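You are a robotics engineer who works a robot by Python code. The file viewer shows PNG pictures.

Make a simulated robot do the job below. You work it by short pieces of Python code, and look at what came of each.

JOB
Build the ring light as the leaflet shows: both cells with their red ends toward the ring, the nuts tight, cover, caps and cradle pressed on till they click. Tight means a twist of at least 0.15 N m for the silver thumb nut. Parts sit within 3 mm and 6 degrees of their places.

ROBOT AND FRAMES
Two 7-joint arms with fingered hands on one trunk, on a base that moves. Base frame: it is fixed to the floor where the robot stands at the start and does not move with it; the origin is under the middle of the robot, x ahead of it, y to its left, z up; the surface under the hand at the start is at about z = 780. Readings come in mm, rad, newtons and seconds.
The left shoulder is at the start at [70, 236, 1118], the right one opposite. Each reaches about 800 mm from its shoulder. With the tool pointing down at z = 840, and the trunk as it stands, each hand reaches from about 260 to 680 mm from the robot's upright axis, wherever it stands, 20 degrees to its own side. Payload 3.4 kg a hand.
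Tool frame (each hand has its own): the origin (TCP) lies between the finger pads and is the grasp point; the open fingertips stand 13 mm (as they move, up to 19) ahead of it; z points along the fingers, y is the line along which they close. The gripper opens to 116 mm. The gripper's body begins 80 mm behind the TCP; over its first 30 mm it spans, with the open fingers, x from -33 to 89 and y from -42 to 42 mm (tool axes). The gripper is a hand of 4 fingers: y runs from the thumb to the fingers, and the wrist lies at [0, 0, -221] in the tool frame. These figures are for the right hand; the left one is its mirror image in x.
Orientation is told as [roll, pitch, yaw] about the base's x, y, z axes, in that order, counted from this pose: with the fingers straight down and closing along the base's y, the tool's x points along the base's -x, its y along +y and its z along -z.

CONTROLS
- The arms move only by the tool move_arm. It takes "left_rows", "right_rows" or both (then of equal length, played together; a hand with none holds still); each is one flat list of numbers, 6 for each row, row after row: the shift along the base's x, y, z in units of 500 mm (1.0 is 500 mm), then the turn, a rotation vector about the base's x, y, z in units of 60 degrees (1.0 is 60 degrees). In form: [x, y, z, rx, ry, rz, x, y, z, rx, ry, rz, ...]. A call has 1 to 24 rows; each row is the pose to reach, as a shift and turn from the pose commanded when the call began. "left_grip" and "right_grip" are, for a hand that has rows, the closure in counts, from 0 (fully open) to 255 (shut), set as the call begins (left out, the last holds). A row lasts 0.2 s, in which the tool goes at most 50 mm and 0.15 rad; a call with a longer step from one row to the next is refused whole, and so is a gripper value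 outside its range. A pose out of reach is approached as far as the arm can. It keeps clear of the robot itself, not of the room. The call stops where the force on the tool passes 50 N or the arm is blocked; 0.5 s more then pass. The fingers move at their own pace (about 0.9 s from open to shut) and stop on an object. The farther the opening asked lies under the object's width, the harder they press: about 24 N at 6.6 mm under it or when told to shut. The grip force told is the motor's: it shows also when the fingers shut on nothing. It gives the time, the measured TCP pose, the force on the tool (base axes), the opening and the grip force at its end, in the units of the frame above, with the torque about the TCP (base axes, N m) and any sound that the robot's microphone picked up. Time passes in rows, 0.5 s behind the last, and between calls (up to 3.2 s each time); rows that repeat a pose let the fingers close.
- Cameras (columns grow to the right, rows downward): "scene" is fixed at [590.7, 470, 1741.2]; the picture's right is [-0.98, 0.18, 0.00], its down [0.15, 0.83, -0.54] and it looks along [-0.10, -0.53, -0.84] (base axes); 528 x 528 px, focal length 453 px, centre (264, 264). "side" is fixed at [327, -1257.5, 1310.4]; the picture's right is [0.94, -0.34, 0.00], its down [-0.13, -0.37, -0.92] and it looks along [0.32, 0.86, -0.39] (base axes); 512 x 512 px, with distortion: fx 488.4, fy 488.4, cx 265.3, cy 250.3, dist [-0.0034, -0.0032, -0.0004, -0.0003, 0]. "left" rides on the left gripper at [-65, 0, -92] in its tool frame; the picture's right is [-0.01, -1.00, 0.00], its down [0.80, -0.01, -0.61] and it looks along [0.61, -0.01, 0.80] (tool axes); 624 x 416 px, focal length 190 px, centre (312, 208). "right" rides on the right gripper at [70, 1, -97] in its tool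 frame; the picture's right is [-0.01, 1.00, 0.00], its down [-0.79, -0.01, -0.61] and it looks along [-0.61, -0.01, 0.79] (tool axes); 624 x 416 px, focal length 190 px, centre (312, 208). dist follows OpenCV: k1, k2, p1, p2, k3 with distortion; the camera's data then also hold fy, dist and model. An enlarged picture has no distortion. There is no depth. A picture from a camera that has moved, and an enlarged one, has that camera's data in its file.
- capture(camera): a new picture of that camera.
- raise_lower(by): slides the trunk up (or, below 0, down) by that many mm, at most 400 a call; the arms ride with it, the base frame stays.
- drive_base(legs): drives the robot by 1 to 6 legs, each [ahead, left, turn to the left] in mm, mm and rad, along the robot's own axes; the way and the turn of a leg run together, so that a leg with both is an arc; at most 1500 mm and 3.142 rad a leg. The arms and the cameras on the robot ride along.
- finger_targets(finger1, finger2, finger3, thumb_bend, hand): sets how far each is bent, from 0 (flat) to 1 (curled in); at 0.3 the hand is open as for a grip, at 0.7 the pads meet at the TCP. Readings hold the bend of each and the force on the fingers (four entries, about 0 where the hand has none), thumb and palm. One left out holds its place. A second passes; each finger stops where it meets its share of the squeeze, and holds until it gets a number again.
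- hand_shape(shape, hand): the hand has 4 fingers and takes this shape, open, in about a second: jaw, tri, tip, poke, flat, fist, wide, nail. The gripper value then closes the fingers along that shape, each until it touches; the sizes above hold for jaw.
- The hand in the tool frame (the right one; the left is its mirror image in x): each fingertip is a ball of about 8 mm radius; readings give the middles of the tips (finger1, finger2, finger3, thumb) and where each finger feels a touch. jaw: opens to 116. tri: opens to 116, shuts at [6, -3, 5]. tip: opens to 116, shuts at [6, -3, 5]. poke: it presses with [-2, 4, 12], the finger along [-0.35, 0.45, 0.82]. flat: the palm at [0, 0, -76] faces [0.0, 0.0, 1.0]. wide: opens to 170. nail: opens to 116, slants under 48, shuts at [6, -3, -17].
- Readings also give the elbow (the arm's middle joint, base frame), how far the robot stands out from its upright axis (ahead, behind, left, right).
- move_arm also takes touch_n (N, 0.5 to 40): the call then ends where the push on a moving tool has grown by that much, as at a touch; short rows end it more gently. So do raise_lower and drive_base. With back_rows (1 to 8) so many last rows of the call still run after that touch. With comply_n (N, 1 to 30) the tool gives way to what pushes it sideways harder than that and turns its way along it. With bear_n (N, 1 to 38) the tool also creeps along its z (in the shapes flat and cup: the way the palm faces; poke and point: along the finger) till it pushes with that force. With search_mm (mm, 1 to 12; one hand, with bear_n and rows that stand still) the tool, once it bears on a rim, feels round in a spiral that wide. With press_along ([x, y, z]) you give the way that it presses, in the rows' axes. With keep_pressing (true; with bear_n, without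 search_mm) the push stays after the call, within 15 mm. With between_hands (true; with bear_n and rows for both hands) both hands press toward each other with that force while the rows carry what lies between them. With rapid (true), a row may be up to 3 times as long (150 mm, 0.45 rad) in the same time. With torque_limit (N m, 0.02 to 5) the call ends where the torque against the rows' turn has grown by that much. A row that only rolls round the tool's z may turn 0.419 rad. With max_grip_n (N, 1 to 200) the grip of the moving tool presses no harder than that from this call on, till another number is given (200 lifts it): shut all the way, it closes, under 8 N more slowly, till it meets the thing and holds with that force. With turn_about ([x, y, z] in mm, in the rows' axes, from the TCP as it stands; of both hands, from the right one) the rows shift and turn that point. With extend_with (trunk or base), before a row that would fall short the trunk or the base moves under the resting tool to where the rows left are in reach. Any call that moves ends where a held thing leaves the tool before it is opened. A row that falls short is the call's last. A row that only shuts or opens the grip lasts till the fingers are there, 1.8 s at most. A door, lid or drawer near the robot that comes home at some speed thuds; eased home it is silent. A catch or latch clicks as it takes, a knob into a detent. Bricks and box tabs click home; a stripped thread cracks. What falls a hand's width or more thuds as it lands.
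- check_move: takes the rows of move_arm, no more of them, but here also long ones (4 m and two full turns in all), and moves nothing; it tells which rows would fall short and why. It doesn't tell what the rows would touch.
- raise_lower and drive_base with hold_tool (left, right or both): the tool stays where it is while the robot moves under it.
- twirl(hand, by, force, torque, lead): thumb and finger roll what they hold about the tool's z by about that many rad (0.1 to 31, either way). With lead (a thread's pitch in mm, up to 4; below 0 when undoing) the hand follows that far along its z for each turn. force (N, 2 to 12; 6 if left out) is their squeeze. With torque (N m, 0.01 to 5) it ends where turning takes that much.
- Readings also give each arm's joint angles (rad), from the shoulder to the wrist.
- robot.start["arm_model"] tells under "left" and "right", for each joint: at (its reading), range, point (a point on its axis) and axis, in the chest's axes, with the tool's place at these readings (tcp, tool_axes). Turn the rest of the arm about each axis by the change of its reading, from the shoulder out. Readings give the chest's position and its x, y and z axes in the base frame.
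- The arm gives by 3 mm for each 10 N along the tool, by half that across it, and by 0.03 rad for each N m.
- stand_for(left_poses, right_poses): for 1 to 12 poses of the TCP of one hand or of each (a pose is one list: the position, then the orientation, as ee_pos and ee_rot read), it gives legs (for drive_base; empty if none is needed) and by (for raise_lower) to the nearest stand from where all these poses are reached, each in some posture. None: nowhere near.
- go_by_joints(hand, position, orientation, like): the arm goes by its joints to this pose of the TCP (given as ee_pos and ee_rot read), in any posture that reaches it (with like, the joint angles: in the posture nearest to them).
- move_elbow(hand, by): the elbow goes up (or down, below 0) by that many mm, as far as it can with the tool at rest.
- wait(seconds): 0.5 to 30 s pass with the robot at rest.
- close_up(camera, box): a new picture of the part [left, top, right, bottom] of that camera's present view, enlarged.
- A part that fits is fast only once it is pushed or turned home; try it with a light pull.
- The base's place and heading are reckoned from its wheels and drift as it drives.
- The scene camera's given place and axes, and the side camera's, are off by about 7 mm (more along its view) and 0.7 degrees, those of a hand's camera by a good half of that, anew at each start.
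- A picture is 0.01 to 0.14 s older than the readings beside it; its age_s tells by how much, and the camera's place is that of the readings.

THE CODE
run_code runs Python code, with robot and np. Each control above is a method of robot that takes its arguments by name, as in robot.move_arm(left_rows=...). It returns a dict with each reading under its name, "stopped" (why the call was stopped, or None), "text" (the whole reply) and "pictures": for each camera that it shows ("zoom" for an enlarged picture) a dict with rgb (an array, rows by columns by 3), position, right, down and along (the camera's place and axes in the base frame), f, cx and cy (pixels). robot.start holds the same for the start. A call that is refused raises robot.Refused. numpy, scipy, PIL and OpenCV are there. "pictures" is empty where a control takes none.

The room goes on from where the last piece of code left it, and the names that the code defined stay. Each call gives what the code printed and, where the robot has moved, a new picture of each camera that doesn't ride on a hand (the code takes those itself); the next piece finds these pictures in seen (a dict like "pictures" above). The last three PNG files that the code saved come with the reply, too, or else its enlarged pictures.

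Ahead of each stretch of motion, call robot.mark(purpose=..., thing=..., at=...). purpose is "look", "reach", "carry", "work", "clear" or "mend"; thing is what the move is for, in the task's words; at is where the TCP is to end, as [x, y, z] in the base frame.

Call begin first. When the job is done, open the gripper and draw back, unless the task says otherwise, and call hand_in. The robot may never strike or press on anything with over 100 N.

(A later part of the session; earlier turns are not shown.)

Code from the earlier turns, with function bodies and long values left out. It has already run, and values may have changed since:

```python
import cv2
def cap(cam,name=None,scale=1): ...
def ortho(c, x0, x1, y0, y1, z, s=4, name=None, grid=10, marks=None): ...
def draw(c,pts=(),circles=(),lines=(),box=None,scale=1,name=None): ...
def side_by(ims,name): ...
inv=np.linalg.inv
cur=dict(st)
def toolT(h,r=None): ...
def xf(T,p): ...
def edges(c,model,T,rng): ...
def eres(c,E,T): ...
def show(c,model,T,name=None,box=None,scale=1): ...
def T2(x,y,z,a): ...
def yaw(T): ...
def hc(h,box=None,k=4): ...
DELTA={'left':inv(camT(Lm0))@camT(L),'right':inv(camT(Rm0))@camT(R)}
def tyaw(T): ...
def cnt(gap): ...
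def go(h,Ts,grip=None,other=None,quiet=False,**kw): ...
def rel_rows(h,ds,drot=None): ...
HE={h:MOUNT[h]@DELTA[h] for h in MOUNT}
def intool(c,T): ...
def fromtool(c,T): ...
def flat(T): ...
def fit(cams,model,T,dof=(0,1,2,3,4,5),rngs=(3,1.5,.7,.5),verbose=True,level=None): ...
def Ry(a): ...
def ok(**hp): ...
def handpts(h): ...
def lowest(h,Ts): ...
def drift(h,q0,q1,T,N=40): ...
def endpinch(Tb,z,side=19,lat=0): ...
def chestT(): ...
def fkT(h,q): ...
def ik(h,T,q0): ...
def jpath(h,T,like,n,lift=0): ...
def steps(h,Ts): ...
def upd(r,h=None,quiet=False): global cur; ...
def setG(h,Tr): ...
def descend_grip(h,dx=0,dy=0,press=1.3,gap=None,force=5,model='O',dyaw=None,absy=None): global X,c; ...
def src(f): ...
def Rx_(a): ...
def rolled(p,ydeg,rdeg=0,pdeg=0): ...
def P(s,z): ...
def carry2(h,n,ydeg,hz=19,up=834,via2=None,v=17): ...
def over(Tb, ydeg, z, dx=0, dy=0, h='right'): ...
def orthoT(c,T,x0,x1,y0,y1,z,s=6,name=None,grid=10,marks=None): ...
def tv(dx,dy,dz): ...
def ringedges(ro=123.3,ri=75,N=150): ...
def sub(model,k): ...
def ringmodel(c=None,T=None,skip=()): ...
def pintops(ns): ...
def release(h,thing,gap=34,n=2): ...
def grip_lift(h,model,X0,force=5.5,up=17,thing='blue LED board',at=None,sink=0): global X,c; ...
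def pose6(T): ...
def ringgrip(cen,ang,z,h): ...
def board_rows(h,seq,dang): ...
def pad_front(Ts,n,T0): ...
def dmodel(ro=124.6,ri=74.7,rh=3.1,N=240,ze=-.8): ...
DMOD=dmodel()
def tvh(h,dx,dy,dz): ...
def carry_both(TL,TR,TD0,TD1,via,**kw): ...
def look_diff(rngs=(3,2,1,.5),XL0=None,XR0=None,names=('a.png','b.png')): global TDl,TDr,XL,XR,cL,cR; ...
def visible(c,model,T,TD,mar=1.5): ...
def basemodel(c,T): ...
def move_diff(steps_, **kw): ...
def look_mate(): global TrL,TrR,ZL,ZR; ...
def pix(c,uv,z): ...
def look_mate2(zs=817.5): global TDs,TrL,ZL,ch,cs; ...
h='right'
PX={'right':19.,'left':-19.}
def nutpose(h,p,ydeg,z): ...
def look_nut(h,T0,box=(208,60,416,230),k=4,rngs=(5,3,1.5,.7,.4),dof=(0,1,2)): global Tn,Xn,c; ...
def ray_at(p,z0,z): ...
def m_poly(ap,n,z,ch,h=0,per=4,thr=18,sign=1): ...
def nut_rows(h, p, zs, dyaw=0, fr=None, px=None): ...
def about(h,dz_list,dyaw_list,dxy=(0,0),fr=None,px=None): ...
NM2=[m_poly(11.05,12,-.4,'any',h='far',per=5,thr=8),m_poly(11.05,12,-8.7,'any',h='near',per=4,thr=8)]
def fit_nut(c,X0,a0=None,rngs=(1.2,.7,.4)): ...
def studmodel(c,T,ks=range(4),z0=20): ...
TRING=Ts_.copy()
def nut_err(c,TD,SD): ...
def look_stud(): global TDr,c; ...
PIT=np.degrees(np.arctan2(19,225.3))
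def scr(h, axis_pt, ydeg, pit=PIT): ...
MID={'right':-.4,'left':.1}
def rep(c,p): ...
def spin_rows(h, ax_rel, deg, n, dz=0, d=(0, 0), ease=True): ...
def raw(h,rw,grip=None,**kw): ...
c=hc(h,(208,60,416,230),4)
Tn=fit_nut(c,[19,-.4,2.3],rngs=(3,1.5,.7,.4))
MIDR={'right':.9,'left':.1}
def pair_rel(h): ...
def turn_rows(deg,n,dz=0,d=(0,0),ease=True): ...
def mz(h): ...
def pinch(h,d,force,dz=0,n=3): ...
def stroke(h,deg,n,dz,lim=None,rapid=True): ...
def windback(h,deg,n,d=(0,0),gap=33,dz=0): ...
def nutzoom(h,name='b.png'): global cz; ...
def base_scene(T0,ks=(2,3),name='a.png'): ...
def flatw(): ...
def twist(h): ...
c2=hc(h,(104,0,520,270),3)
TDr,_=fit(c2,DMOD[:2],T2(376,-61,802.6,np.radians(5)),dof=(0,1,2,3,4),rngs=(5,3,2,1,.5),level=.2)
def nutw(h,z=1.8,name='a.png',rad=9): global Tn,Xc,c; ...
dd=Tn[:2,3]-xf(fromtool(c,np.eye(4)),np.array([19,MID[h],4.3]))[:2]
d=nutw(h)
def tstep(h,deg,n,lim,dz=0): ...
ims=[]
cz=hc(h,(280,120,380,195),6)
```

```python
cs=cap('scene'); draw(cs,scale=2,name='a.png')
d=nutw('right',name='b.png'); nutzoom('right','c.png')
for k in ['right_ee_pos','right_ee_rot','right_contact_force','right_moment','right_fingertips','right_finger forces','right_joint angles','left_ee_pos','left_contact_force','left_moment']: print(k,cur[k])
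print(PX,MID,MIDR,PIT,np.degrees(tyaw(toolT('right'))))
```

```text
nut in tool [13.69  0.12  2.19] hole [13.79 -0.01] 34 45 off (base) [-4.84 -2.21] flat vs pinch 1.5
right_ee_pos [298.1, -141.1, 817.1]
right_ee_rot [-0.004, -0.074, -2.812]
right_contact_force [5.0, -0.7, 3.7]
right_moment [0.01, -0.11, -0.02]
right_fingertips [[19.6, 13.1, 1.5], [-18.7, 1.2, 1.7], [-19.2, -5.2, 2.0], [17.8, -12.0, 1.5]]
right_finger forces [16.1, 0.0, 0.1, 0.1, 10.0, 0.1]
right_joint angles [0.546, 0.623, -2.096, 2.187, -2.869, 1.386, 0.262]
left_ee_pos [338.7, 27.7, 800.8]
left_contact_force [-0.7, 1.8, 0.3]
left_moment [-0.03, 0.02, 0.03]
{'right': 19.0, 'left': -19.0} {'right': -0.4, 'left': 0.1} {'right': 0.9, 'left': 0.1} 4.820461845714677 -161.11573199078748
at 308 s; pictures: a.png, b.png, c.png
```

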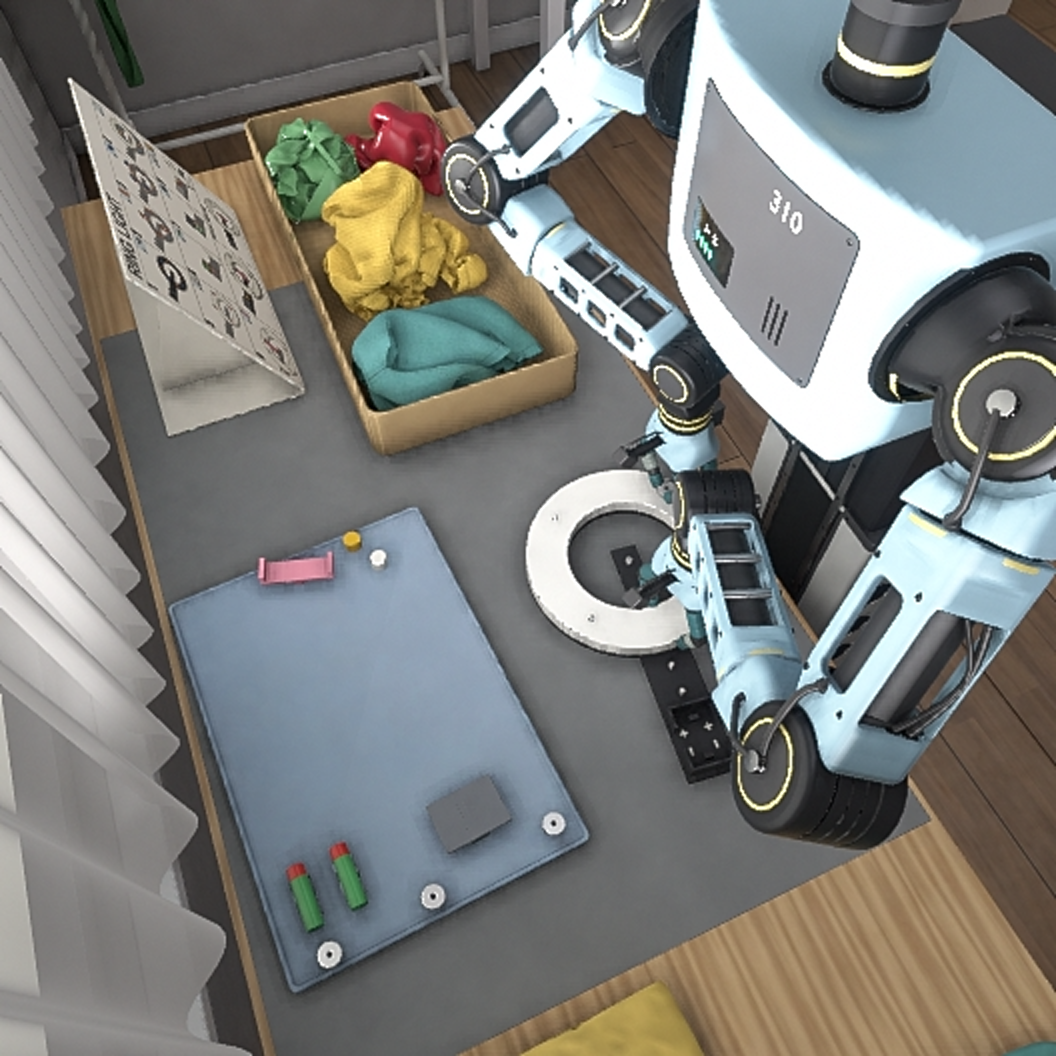

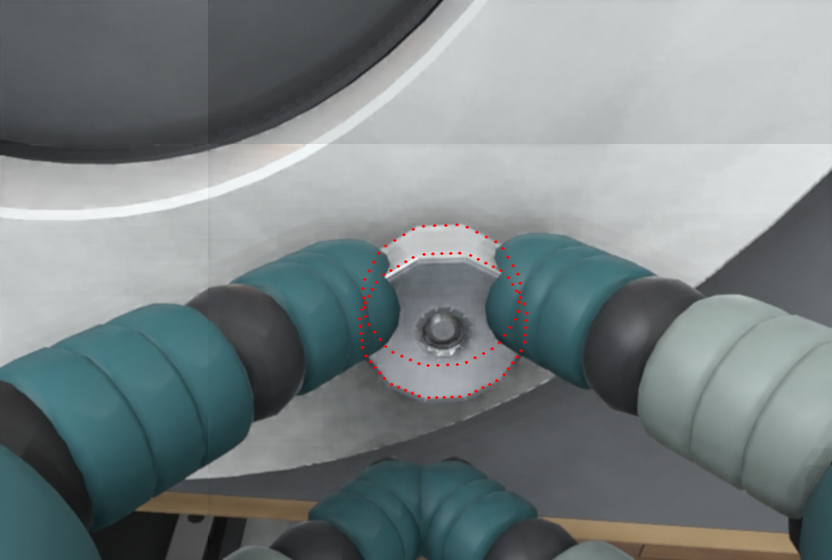

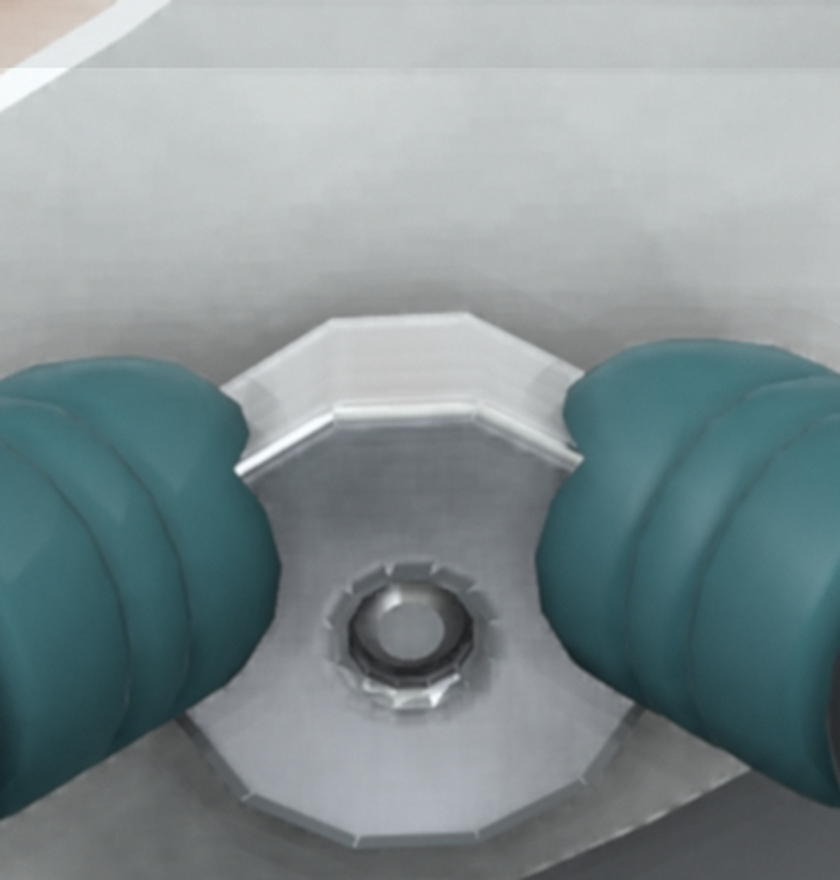

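```python
h='right'
cz=hc(h,(280,120,380,195),6)
Tz=fromtool(cz,intool(c,Tn))
for z in (-2,-1,0,1,2,3):
    Tt=fromtool(cz,np.eye(4)); cam=cz['position']; p=Tz[:3,3]; dirv=(p-cam)/np.linalg.norm(p-cam)
    T0=Tz.copy(); T0[:3,3]=p+dirv*((z-2.19)/abs(dirv[2]))
    T,E=fit(cz,NM2,T0,dof=(0,1,2,5),rngs=(.8,.5,.3,.3),verbose=False); r=eres(cz,E[0],T)
    print(z,intool(cz,T)[:3,3],(abs(r)<1).sum(),len(r),np.median(abs(r)).round(2))
show(cz,NM2,T,'a.png',scale=1.5)
print(cur['right_touch'] if 'right_touch' in cur else None)
print([ (k,v) for k,v in cur.items() if k.startswith('right')])
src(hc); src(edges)
```

```text
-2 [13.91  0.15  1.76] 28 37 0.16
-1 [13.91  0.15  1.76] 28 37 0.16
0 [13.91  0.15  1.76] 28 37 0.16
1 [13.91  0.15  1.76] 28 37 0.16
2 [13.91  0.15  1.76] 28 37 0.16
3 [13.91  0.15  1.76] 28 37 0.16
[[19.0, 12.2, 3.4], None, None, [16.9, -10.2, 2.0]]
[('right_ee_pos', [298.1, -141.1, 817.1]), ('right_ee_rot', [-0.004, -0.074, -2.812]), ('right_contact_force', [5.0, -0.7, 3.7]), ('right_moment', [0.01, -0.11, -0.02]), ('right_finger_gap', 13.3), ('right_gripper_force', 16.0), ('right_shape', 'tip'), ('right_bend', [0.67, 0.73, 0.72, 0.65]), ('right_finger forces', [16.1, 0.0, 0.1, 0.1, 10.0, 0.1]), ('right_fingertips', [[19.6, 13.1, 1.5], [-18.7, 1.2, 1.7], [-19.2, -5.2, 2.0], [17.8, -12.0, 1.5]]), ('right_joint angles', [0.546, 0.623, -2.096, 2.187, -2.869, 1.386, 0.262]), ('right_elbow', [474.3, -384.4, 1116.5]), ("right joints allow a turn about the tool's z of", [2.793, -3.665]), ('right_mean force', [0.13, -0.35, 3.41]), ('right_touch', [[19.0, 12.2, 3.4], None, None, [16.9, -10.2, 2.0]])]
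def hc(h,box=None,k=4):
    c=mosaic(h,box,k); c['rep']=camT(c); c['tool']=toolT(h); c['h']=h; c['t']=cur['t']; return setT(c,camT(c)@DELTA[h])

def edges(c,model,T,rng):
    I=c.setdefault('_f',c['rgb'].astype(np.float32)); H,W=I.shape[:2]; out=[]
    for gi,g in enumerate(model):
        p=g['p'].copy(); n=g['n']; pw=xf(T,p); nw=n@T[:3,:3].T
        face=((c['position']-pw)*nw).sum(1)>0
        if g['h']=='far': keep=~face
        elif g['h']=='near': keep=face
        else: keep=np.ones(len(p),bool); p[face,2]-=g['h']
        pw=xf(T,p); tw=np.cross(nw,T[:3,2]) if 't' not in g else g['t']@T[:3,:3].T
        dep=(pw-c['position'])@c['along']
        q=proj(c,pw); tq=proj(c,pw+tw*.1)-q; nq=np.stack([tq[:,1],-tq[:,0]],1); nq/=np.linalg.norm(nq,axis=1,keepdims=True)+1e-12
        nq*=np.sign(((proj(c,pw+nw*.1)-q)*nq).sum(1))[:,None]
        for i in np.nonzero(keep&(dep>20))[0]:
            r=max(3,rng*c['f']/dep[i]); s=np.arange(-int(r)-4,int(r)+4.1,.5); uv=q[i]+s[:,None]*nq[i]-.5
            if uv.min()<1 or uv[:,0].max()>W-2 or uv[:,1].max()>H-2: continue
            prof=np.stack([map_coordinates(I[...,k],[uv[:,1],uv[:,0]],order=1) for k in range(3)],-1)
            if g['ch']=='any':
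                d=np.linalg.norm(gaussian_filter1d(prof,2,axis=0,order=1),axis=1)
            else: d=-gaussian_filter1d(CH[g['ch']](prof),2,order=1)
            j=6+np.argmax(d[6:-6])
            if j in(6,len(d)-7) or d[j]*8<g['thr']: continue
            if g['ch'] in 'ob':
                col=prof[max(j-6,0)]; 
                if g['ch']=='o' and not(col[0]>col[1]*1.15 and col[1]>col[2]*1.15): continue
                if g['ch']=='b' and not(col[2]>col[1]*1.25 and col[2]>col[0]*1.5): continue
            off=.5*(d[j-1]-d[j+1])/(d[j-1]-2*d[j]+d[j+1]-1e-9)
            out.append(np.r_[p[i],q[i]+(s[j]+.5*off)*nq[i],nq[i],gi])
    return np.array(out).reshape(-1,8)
at 308 s; pictures: a.png
```

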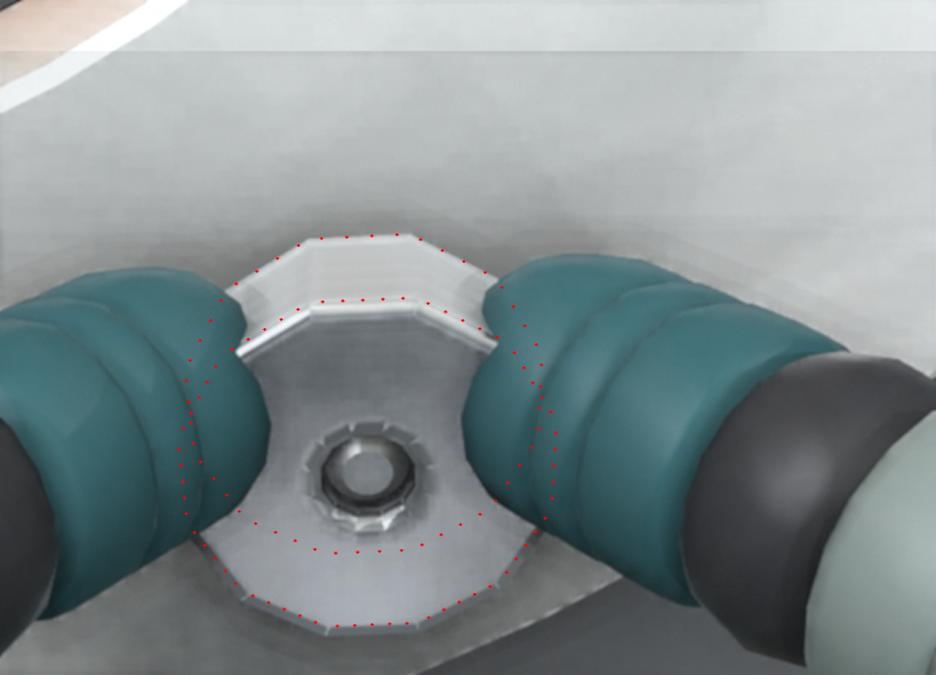

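```python
p=toolT(h)[:3,3]
robot.mark(purpose='work',thing='silver thumb nut',at=[float(p[0]-4.5),float(p[1]-2),815.])
dd=np.array([-4.3,-1.9])
r=raw(h,[0,0,0,0,0,0]+[dd[0]/1000,dd[1]/1000,-.5/500,0,0,0]+[dd[0]/500,dd[1]/500,-2/500,0,0,0],grip=cnt(30))
def nut3(h,name='a.png',z=1.):
    global Tn,Xc
    d=nutw(h,z=z,name=None)
    T,E=fit(c,NM2,Tn,dof=(0,1,2,5),rngs=(1,.6,.4,.3),verbose=False); r=eres(c,E[0],T); Tn=T; Xc=intool(c,Tn)[:3,3]
    Tt=fromtool(c,np.eye(4)); d=(Tn[:3,3]-xf(Tt,np.array([PX[h],MID[h],Xc[2]])))[:2]
    print('  3D: nut top in tool',Xc,(abs(r)<1).sum(),len(r),'off',d,'flat',flatw())
    if name: show(c,NM2,Tn,name)
    return d
d=nut3(h)
```

```text
t 311.1 stopped: None []
  right [291.2, -144.1, 816.5] [  -0.23   -4.41 -161.06] F [2.1, 1.5, 9.7] M [0.13, -0.2, 0.0] gap 23.6 grip 2.2 ff [3.6, 0.0, 0.0, 0.0, 5.3, 0.0] touch [[22.7, 18.3, 10.7], None, None, [23.8, -16.2, 11.0]]
  q [0.581, 0.6, -2.15, 2.189, -2.864, 1.375, 0.309] tips [[18.9, 16.2, 2.1], [-18.7, 10.7, 3.0], [-19.8, -11.6, 2.5], [18.3, -16.3, 3.3]]
  nut in tool [20.67 -0.28  0.87] hole [20.77 -0.39] 38 52 off (base) [1.61 0.42] flat vs pinch 1.9
  3D: nut top in tool [20.56 -0.28  1.09] 33 49 off [1.51 0.39] flat 20.8
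at 311 s; pictures: scene, side, a.png
```

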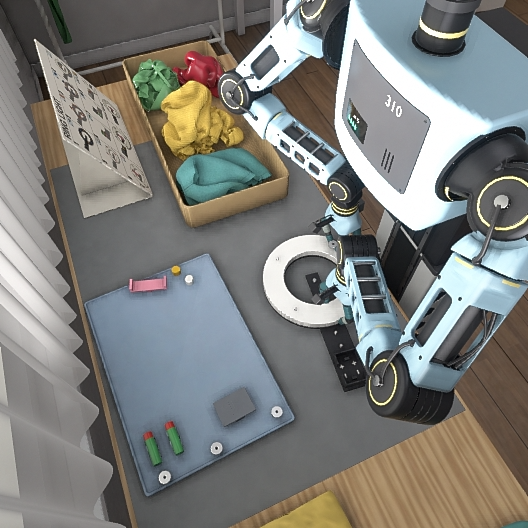

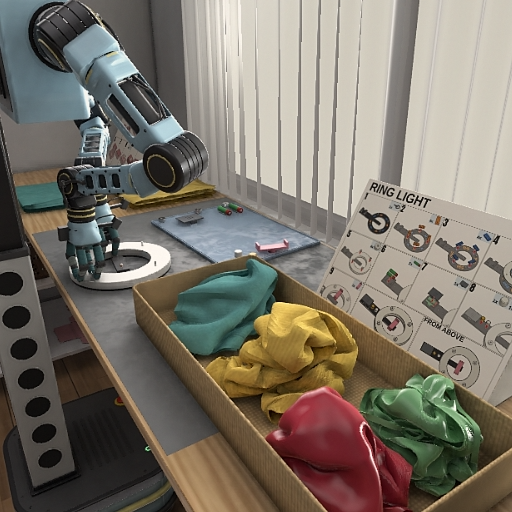

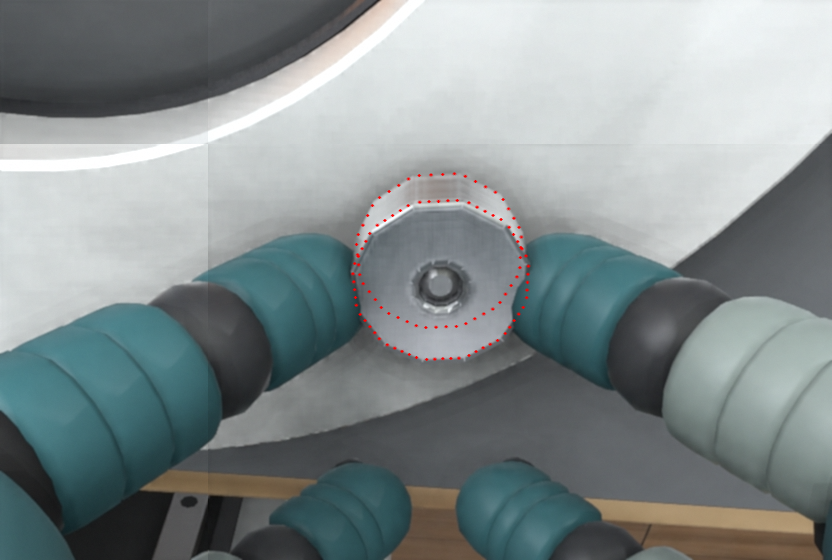

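```python
cz=hc(h,(250,100,380,230),6); Tt=fromtool(cz,np.eye(4)); tips=xf(Tt,np.array(cur[h+'_fingertips']))
draw(cz,pts=list(tips)+list(xf(Tt,np.array([t for t in cur[h+'_touch'] if t is not None]))),circles=[(t,8) for t in tips],scale=1.4,name='a.png')
print(HE[h],DELTA[h]); print(NM2[0]['p'][:4],[ (g['h'],g['p'][0]) for g in NM2])
```

```text
[[ -0.01  -0.79  -0.61  61.  ]
 [  1.    -0.01  -0.    -3.45]
 [ -0.01  -0.61   0.79 -90.23]
 [  0.     0.     0.     1.  ]] [[ 1.   -0.01  0.   -1.81]
 [ 0.01  1.    0.    3.5 ]
 [-0.   -0.    1.   10.6 ]
 [ 0.    0.    0.    1.  ]]
[[11.05 -2.22 -0.4 ]
 [11.05 -1.11 -0.4 ]
 [11.05  0.   -0.4 ]
 [11.05  1.11 -0.4 ]] [('far', array([11.05, -2.22, -0.4 ])), ('near', array([11.05, -2.22, -8.7 ]))]
at 311 s; pictures: a.png
```

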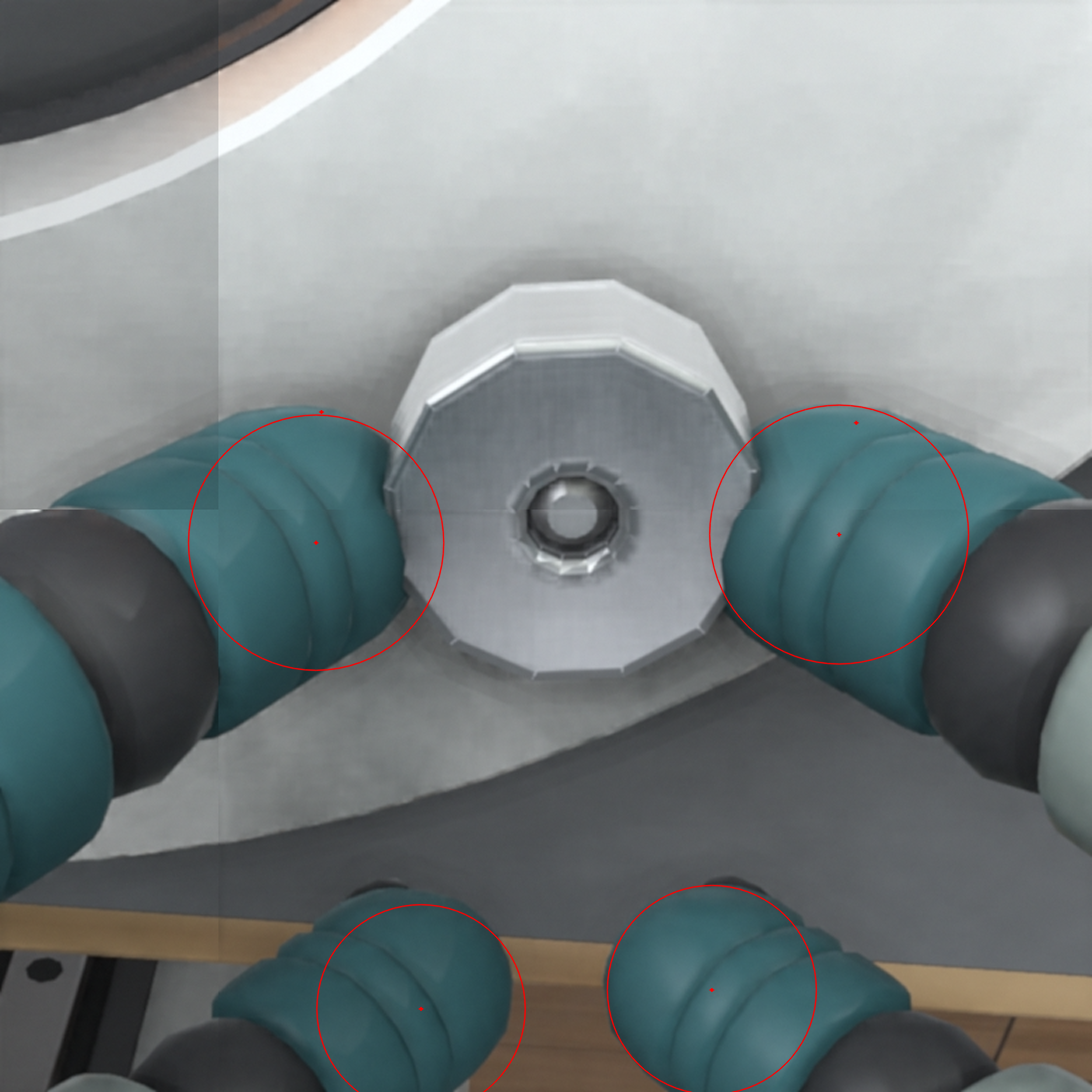

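```python
ux=toolT(h)[:3,0].copy(); dd=ux[:2]*2.4
r=raw(h,[dd[0]/1000,dd[1]/1000,1.6/500,0,0,0]+[dd[0]/500,dd[1]/500,1.6/500,0,0,0]+[dd[0]/500,dd[1]/500,0.3/500,0,0,0])
d=nut3(h,None)
def tipview(h,name='a.png'):
    global cz
    cz=hc(h,(265,105,385,205) if h=='right' else (245,120,365,220),6); Tt=fromtool(cz,np.eye(4)); tips=xf(Tt,np.array(cur[h+'_fingertips']))
    return draw(cz,pts=list(tips),scale=1.1,name=name)
tipview(h);
```

```text
t 312.4 stopped: None []
  right [292.3, -142.8, 818.2] [  -0.23   -4.47 -161.  ] F [-0.6, -1.3, 12.6] M [0.1, -0.24, 0.06] gap 28.8 grip 0.9 ff [6.3, 0.0, 0.0, 0.1, 7.2, 0.0] touch [[22.8, 21.7, 11.8], None, None, [24.1, -21.8, 11.9]]
  q [0.588, 0.602, -2.143, 2.19, -2.852, 1.375, 0.304] tips [[19.6, 19.0, 3.6], [-19.9, 21.9, 3.9], [-20.1, -22.4, 4.1], [18.6, -21.2, 4.1]]
  nut in tool [19.03 -0.06  1.  ] hole [19.23 -0.12] 30 54 off (base) [ 0.14 -0.31] flat vs pinch -0.3
  3D: nut top in tool [18.5  -0.03  2.16] 40 55 off [-0.35 -0.52] flat 21.3
at 312 s; pictures: scene, side, a.png
```

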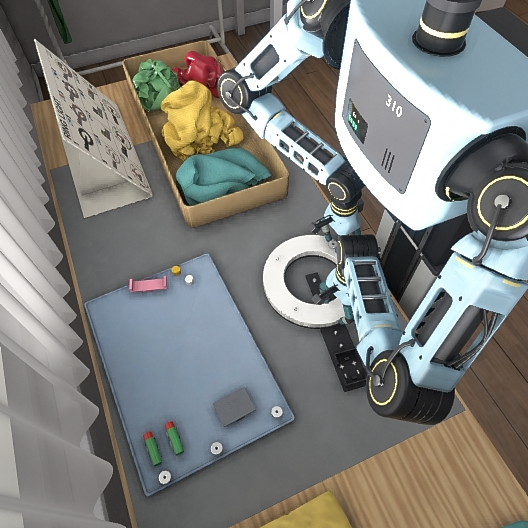

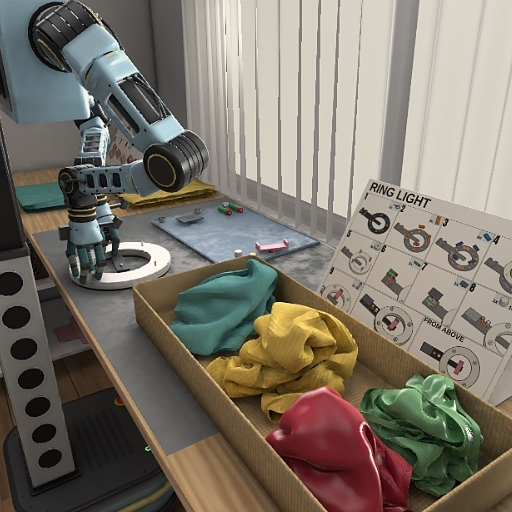

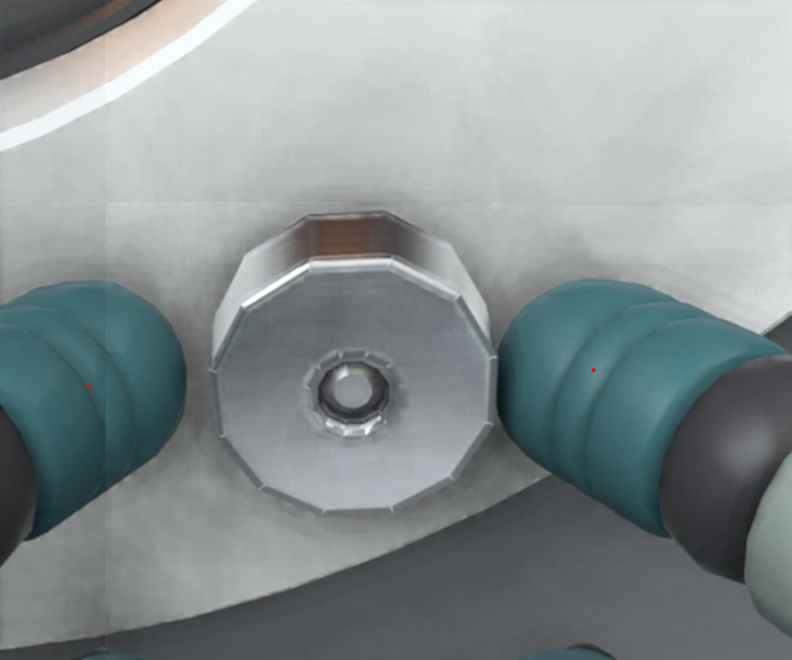

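```python
r=pinch(h,(0,0),20,dz=0.5,n=5); d=nut3(h,None); tipview(h); print('twist',twist(h))
```

```text
t 313.8 stopped: None []
  right [294.8, -143.7, 817.6] [   0.06   -4.58 -161.12] F [0.0, -0.8, 5.1] M [0.02, -0.11, -0.02] gap 18.2 grip 19.7 ff [18.3, 0.1, 0.0, 0.0, 17.8, 0.1] touch [[18.3, 11.2, 3.6], None, None, [19.0, -12.7, 3.5]]
  q [0.586, 0.6, -2.143, 2.185, -2.85, 1.374, 0.302] tips [[18.8, 12.8, 2.7], [-19.1, 3.9, -0.5], [-18.9, -5.0, 0.4], [19.3, -13.5, 2.4]]
  nut in tool [17.91 -0.64  1.09] hole [17.98 -0.69] 41 49 off (base) [-1.11 -0.12] flat vs pinch 1.6
  3D: nut top in tool [18.04 -0.69  0.76] 36 49 off [-1.   -0.04] flat 20.8
twist -0.0064736431277057326
at 314 s; pictures: scene, side, a.png
```

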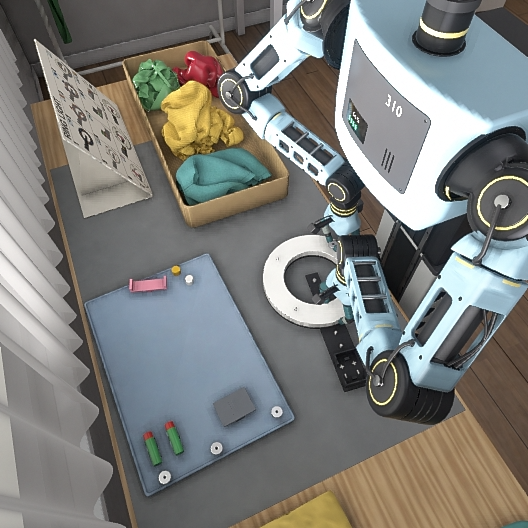

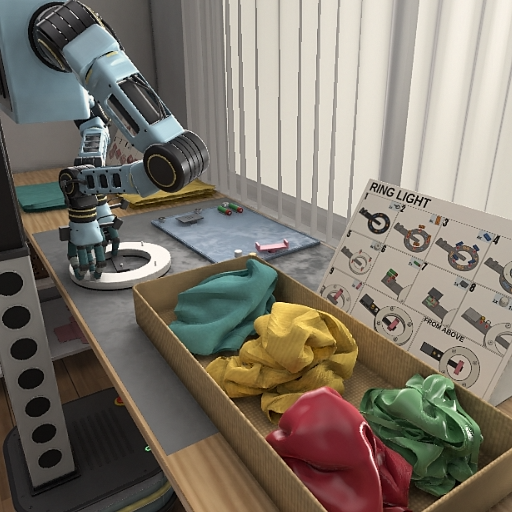

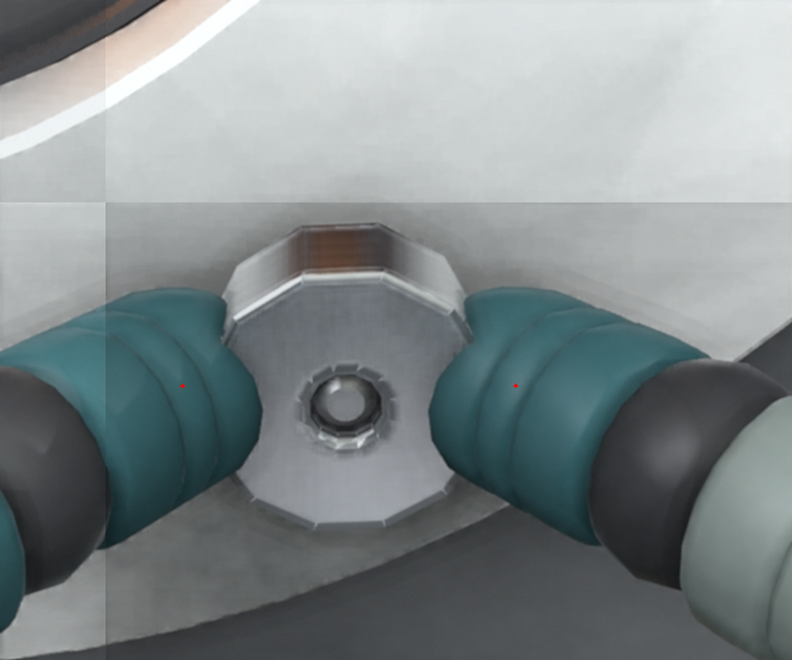

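```python
ims=[]; print('flat before',flatw())
r=tstep(h,-24,4,.2); d=nut3(h,None); tipview(h); print('twist',twist(h), r['left_contact_force'], r['left_moment'])
```

```text
flat before 20.8
  nut in tool [10.07 -7.35  2.54] hole [10.   -6.82] 12 20 off (base) [-8.26  7.7 ] flat vs pinch 10.5
None t 315.5 yaw 175.0 z 816.7 twist -0.029 F [-5.4, 0.1, 1.6] M [0.03, -0.03, 0.0] [0.0, 0.0, 0.0, 0.1, 0.0, 0.0] [[19.2, 0.3, -3.7], [19.3, -6.3, -0.1]] None []
  nut in tool [10.36 -5.73  1.71] hole [10.49 -6.87] 14 24 off (base) [-8.11  6.06] flat vs pinch -12.3
  3D: nut top in tool [10.38 -5.47  2.02] 11 21 off [-8.12  5.8 ] flat 14.6
twist -0.018729068175545795 [2.9, -0.5, 1.2] [-0.04, -0.02, 0.15]
at 316 s; pictures: scene, side, a.png
```

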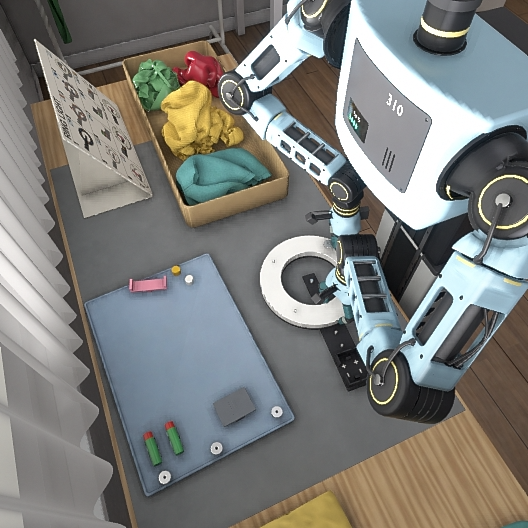

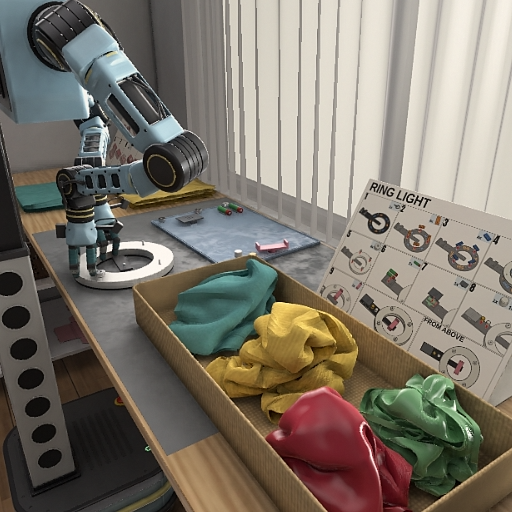

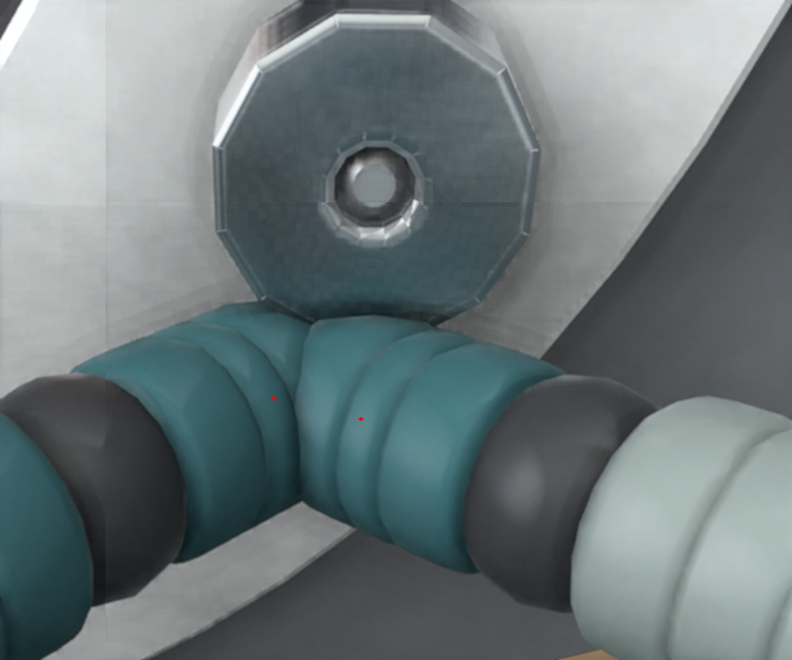

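```python
c=hc(h,(208,60,416,200),4); Tt=fromtool(c,np.eye(4)); best=None
for a in np.radians(np.arange(0,30,5)):
    p0=xf(Tt,np.array([34.5,.5,0.5])); T,E=fit(c,NM2,T2(*p0,a),dof=(0,1,2,5),rngs=(2,1,.6,.4),verbose=False); r=eres(c,E[0],T); sc=(abs(r)<1).sum()
    if best is None or sc>best[0]: best=(sc,T,len(r))
Tn=best[1]; Xc=intool(c,Tn)[:3,3]; print(best[0],best[2],Xc,flatw(),Tn[:3,3]); show(c,NM2,Tn,'a.png')
cl=hc('left',(0,0,624,416),2); draw(cl,name='b.png')
for k in ['left_ee_pos','left_ee_rot','left_contact_force','left_moment','left_fingertips','left_finger forces','left_touch']: print(k,cur[k])
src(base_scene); print(TRING, TDr)
```

```text
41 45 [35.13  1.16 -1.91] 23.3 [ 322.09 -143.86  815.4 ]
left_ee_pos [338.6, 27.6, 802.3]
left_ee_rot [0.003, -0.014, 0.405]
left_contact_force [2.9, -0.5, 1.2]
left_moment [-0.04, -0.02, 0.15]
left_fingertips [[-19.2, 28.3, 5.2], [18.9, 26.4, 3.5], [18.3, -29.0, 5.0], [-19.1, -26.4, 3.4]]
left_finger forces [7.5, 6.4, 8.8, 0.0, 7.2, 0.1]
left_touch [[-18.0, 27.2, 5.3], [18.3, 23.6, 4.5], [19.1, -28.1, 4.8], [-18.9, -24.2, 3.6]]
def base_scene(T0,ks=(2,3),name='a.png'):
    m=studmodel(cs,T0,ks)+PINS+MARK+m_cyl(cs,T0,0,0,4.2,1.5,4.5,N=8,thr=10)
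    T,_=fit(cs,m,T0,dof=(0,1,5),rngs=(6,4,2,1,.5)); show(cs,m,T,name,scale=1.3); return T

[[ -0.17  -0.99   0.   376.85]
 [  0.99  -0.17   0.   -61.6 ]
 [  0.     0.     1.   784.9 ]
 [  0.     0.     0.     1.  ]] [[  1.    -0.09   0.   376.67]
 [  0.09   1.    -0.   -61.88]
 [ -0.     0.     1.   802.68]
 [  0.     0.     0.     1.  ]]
at 316 s; pictures: a.png, b.png
```

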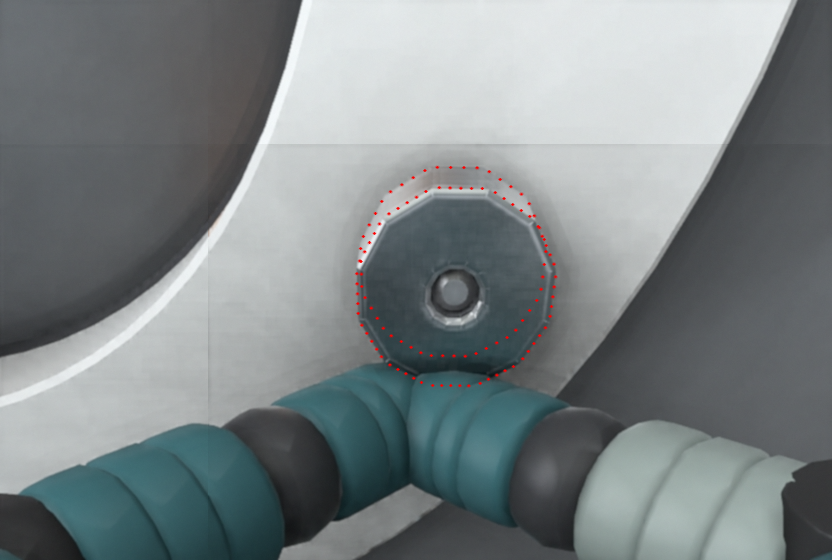

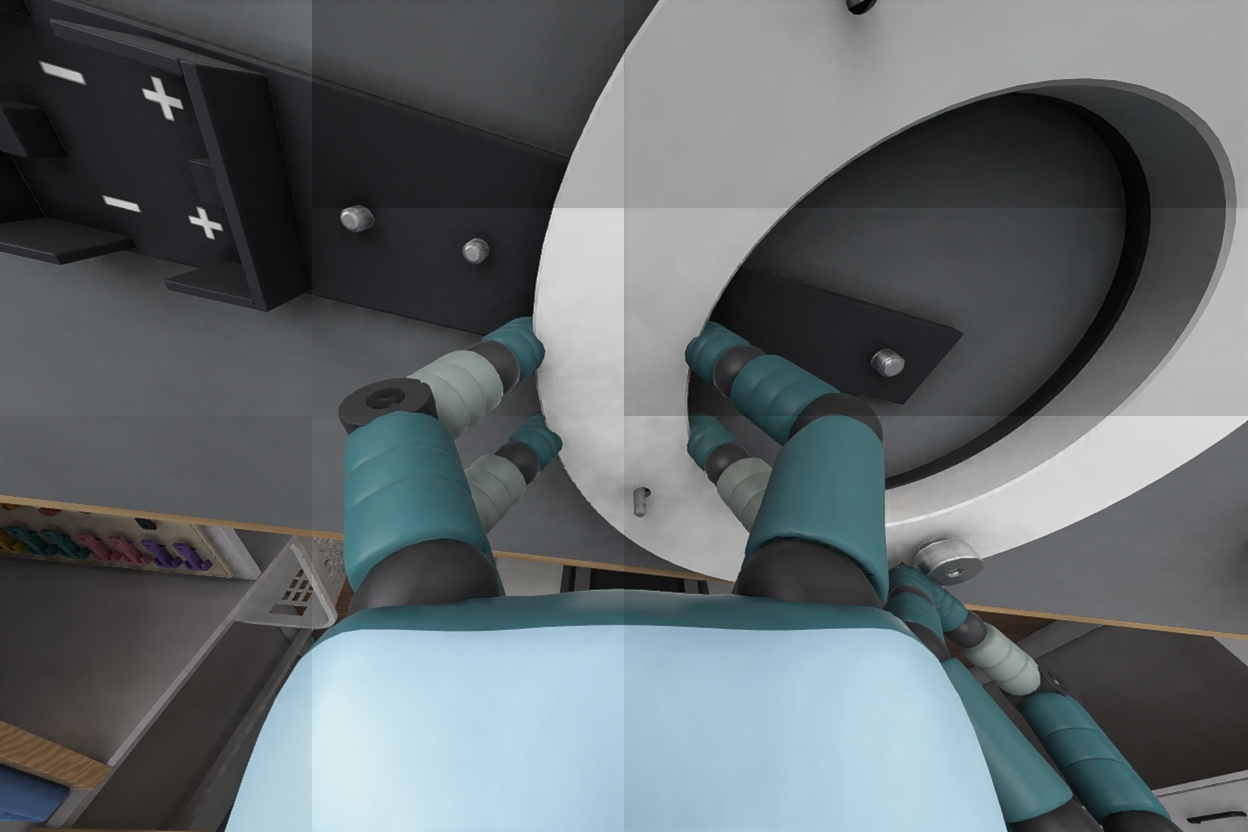

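```python
T0=toolT('right'); pp=xf(T0,np.array([PX[h],MID[h],4.3])); off=np.array([Xc[0]-.5-PX[h],Xc[1]-MID[h],0]); ax=pp+T0[:3,:3]@off; ax[2]=815.2
y0=np.degrees(tyaw(T0))%360; y1=263.3; print(pp,ax,y0)
TsR=[]
for i,(f,g) in enumerate([(0,0),(0,0),(.04,.3),(.16,.7),(.34,1),(.54,1),(.73,1),(.89,1),(.97,1),(1,1)]):
    y=y0+(y1-y0)*f; R=scr(h,ax,y)[:3,:3]; a=ax-R@off*(1-g); a[2]=pp[2]+(ax[2]-pp[2])*min(1,(i+1)/2); TsR.append(scr(h,a,y))
TsL=rel_rows('left',[[0,0,0],[0,0,0],[0,0,6],[0,0,16],[0,0,20]])
print(ok(right=TsR,left=TsL+[TsL[-1]]*5))
robot.mark(purpose='mend',thing='silver thumb nut',at=[float(v) for v in TsR[-1][:3,3]])
r=go('right',TsR,grip=cnt(33),other=('left',TsL,cnt(61)),rapid=True)
d=nut3(h,'a.png',z=1.)
```

```text
[ 309.05 -137.22  810.88] [ 324.43 -140.14  815.2 ] 174.9813106329534
ok
t 318.2 stopped: None []
  left [338.7, 26.5, 821.3] [ 0.34 -0.63 22.92] F [-0.4, 0.1, 0.1] M [0.0, 0.01, 0.01] gap 60.7 grip 0.1 ff [0.0, 0.0, 0.0, 0.1, 0.0, 0.0] touch None
  right [325.7, -159.9, 820.0] [ -0.23  -4.76 -96.66] F [0.3, -0.3, 0.5] M [0.01, 0.0, -0.02] gap 32.9 grip 0.1 ff [0.0, 0.0, 0.1, 0.1, 0.2, 0.0] touch None
  err [-3.04  1.27  1.08] [-0.09 -0.22 -0.02] q [1.049, 0.272, -2.532, 2.208, -2.637, 1.243, -0.401] chest z 1325.0
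  tips [[19.2, 24.8, 5.6], [-19.6, 24.8, 5.6], [-18.7, -24.7, 5.6], [19.2, -26.1, 4.9]]
  nut in tool [18.19 -3.64  1.09] hole [18.06 -3.63] 22 38 off (base) [-3.31 -0.43] flat vs pinch -0.1
  3D: nut top in tool [16.87 -3.65  4.02] 37 53 off [-3.47 -1.73] flat 24.7
at 318 s; pictures: scene, side, a.png
```

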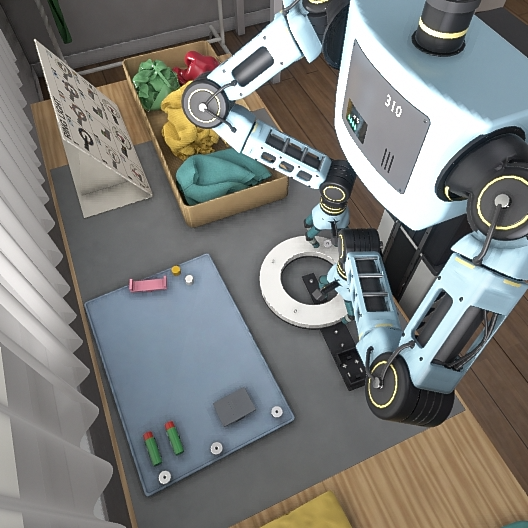

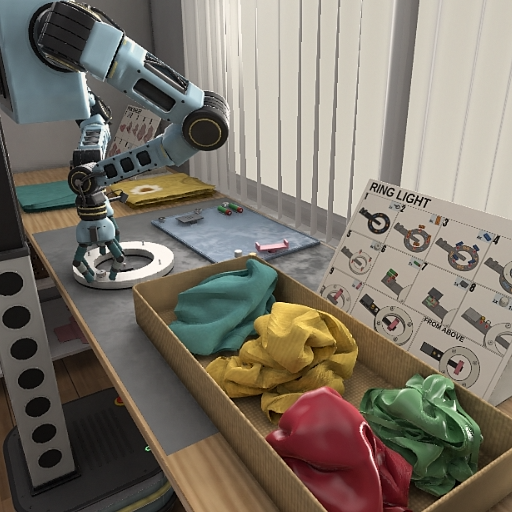

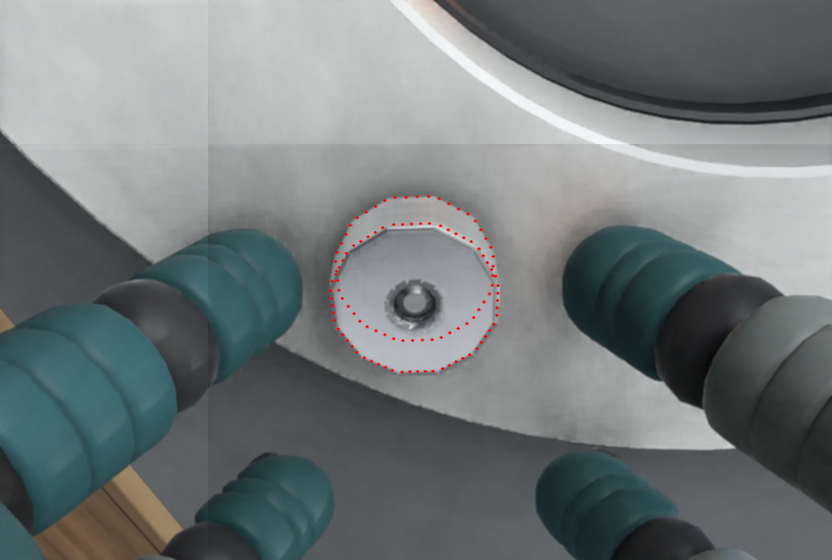

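```python
p=toolT('left')[:3,3]; robot.mark(purpose='work',thing='ring light (hold it down)',at=[float(p[0]),float(p[1]),816.])
r=raw('left',[0.]*36,grip=cnt(16),bear_n=25,keep_pressing=True); print(r['text'][-600:])
d=nut3(h,'a.png',z=1.3)
```

```text
t 320.5 stopped: None []
  left [340.4, 25.2, 816.2] [ 0.   -0.52 22.69] F [2.5, 2.3, 39.6] M [-0.32, 0.04, -0.07] gap 17.6 grip 0.1 ff [0.1, 0.0, 0.1, 0.0, 0.0, 0.0] touch None
  q [0.674, 0.454, -2.012, 2.066, -2.714, 1.403, 0.545] tips [[-19.6, 15.9, 3.8], [18.8, 16.2, 4.4], [19.5, -15.5, 3.8], [-17.6, -16.1, 3.8]]
0.59, 0.59, 0.58]
right_finger forces: [0.0, 0.0, 0.0, 0.0, 0.0, 0.1]
right_fingertips: [[19.2, 24.8, 5.6], [-19.6, 24.8, 5.6], [-18.7, -24.7, 5.6], [19.5, -25.9, 4.1]]
right_joint angles: [1.047, 0.274, -2.534, 2.206, -2.639, 1.243, -0.4]
right_elbow: [561.6, -278.9, 1168.4]
left joints allow a turn about the tool's z of: [4.189, -2.618]
trunk travel left (down, up): [-832.0, 108.0]
robot x, y, heading: [224.3, -54.3, 0.213]
stands out: [368.0, 263.0, 400.0, 362.0]
chest position: [219.8, -53.5, 1325.7]
chest axes: [[0.9782, 0.2076, -0.0008], [-0.2076, 0.9782, 0.0003], [0.0008, -0.0002, 1.0]]
  nut in tool [18.62 -3.49  1.34] hole [18.46 -3.42] 27 44 off (base) [-3.11 -0.02] flat vs pinch 0.1
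  3D: nut top in tool [17.58 -3.52  3.62] 39 54 off [-3.26 -1.04] flat 24.6
at 321 s; pictures: scene, side, a.png
```

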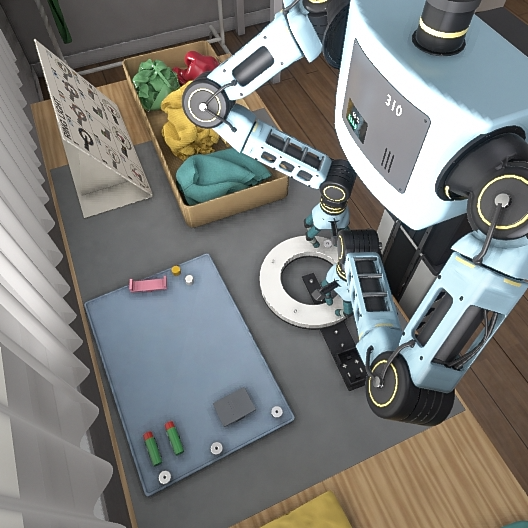

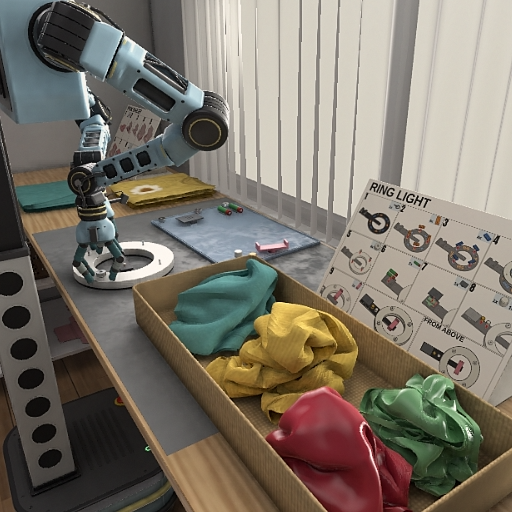

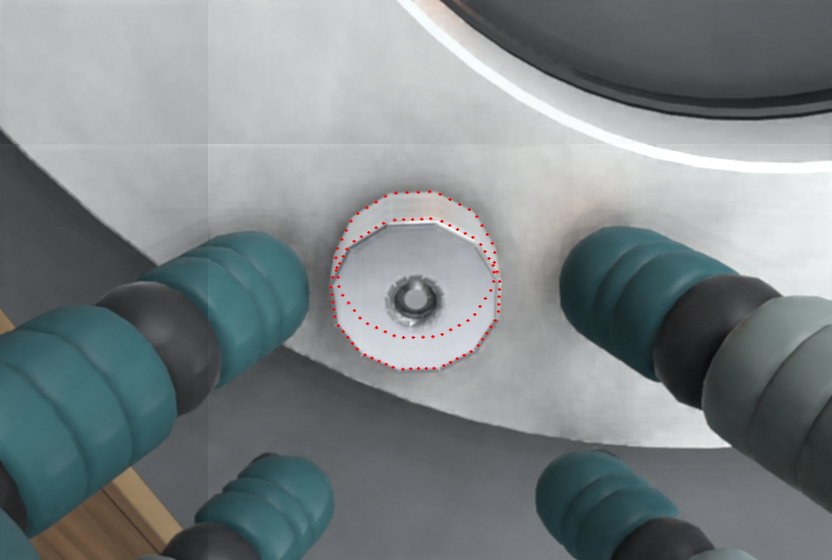

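```python
p=toolT('right')[:3,3]; robot.mark(purpose='work',thing='silver thumb nut',at=[float(p[0]-3),float(p[1]),818.])
r=raw(h,[-2.7/500,0,0,0,0,0]+[-2.7/500,0,-2./500,0,0,0],grip=cnt(28)); print(r['left_contact_force'],r['left_ee_pos'])
d=nutw(h,z=0,name=None); tipview(h);
```

```text
t 321.5 stopped: None []
  right [321.6, -158.2, 818.4] [ -0.11  -4.7  -96.6 ] F [0.7, -0.5, 5.3] M [0.08, -0.15, -0.04] gap 28.9 grip 0.1 ff [0.0, 0.1, 0.0, 0.0, 0.0, 0.0] touch None
  q [1.035, 0.267, -2.532, 2.203, -2.644, 1.251, -0.393] tips [[19.7, 21.7, 4.0], [-17.8, 20.7, 3.9], [-18.2, -20.8, 5.0], [18.8, -21.2, 4.6]]
[2.5, 1.5, 36.3] [340.1, 24.7, 816.3]
  nut in tool [18.78  0.72  0.01] hole [18.51  0.22] 22 47 off (base) [ 1.09 -0.35] flat vs pinch 1.9
at 322 s; pictures: scene, side, a.png
```

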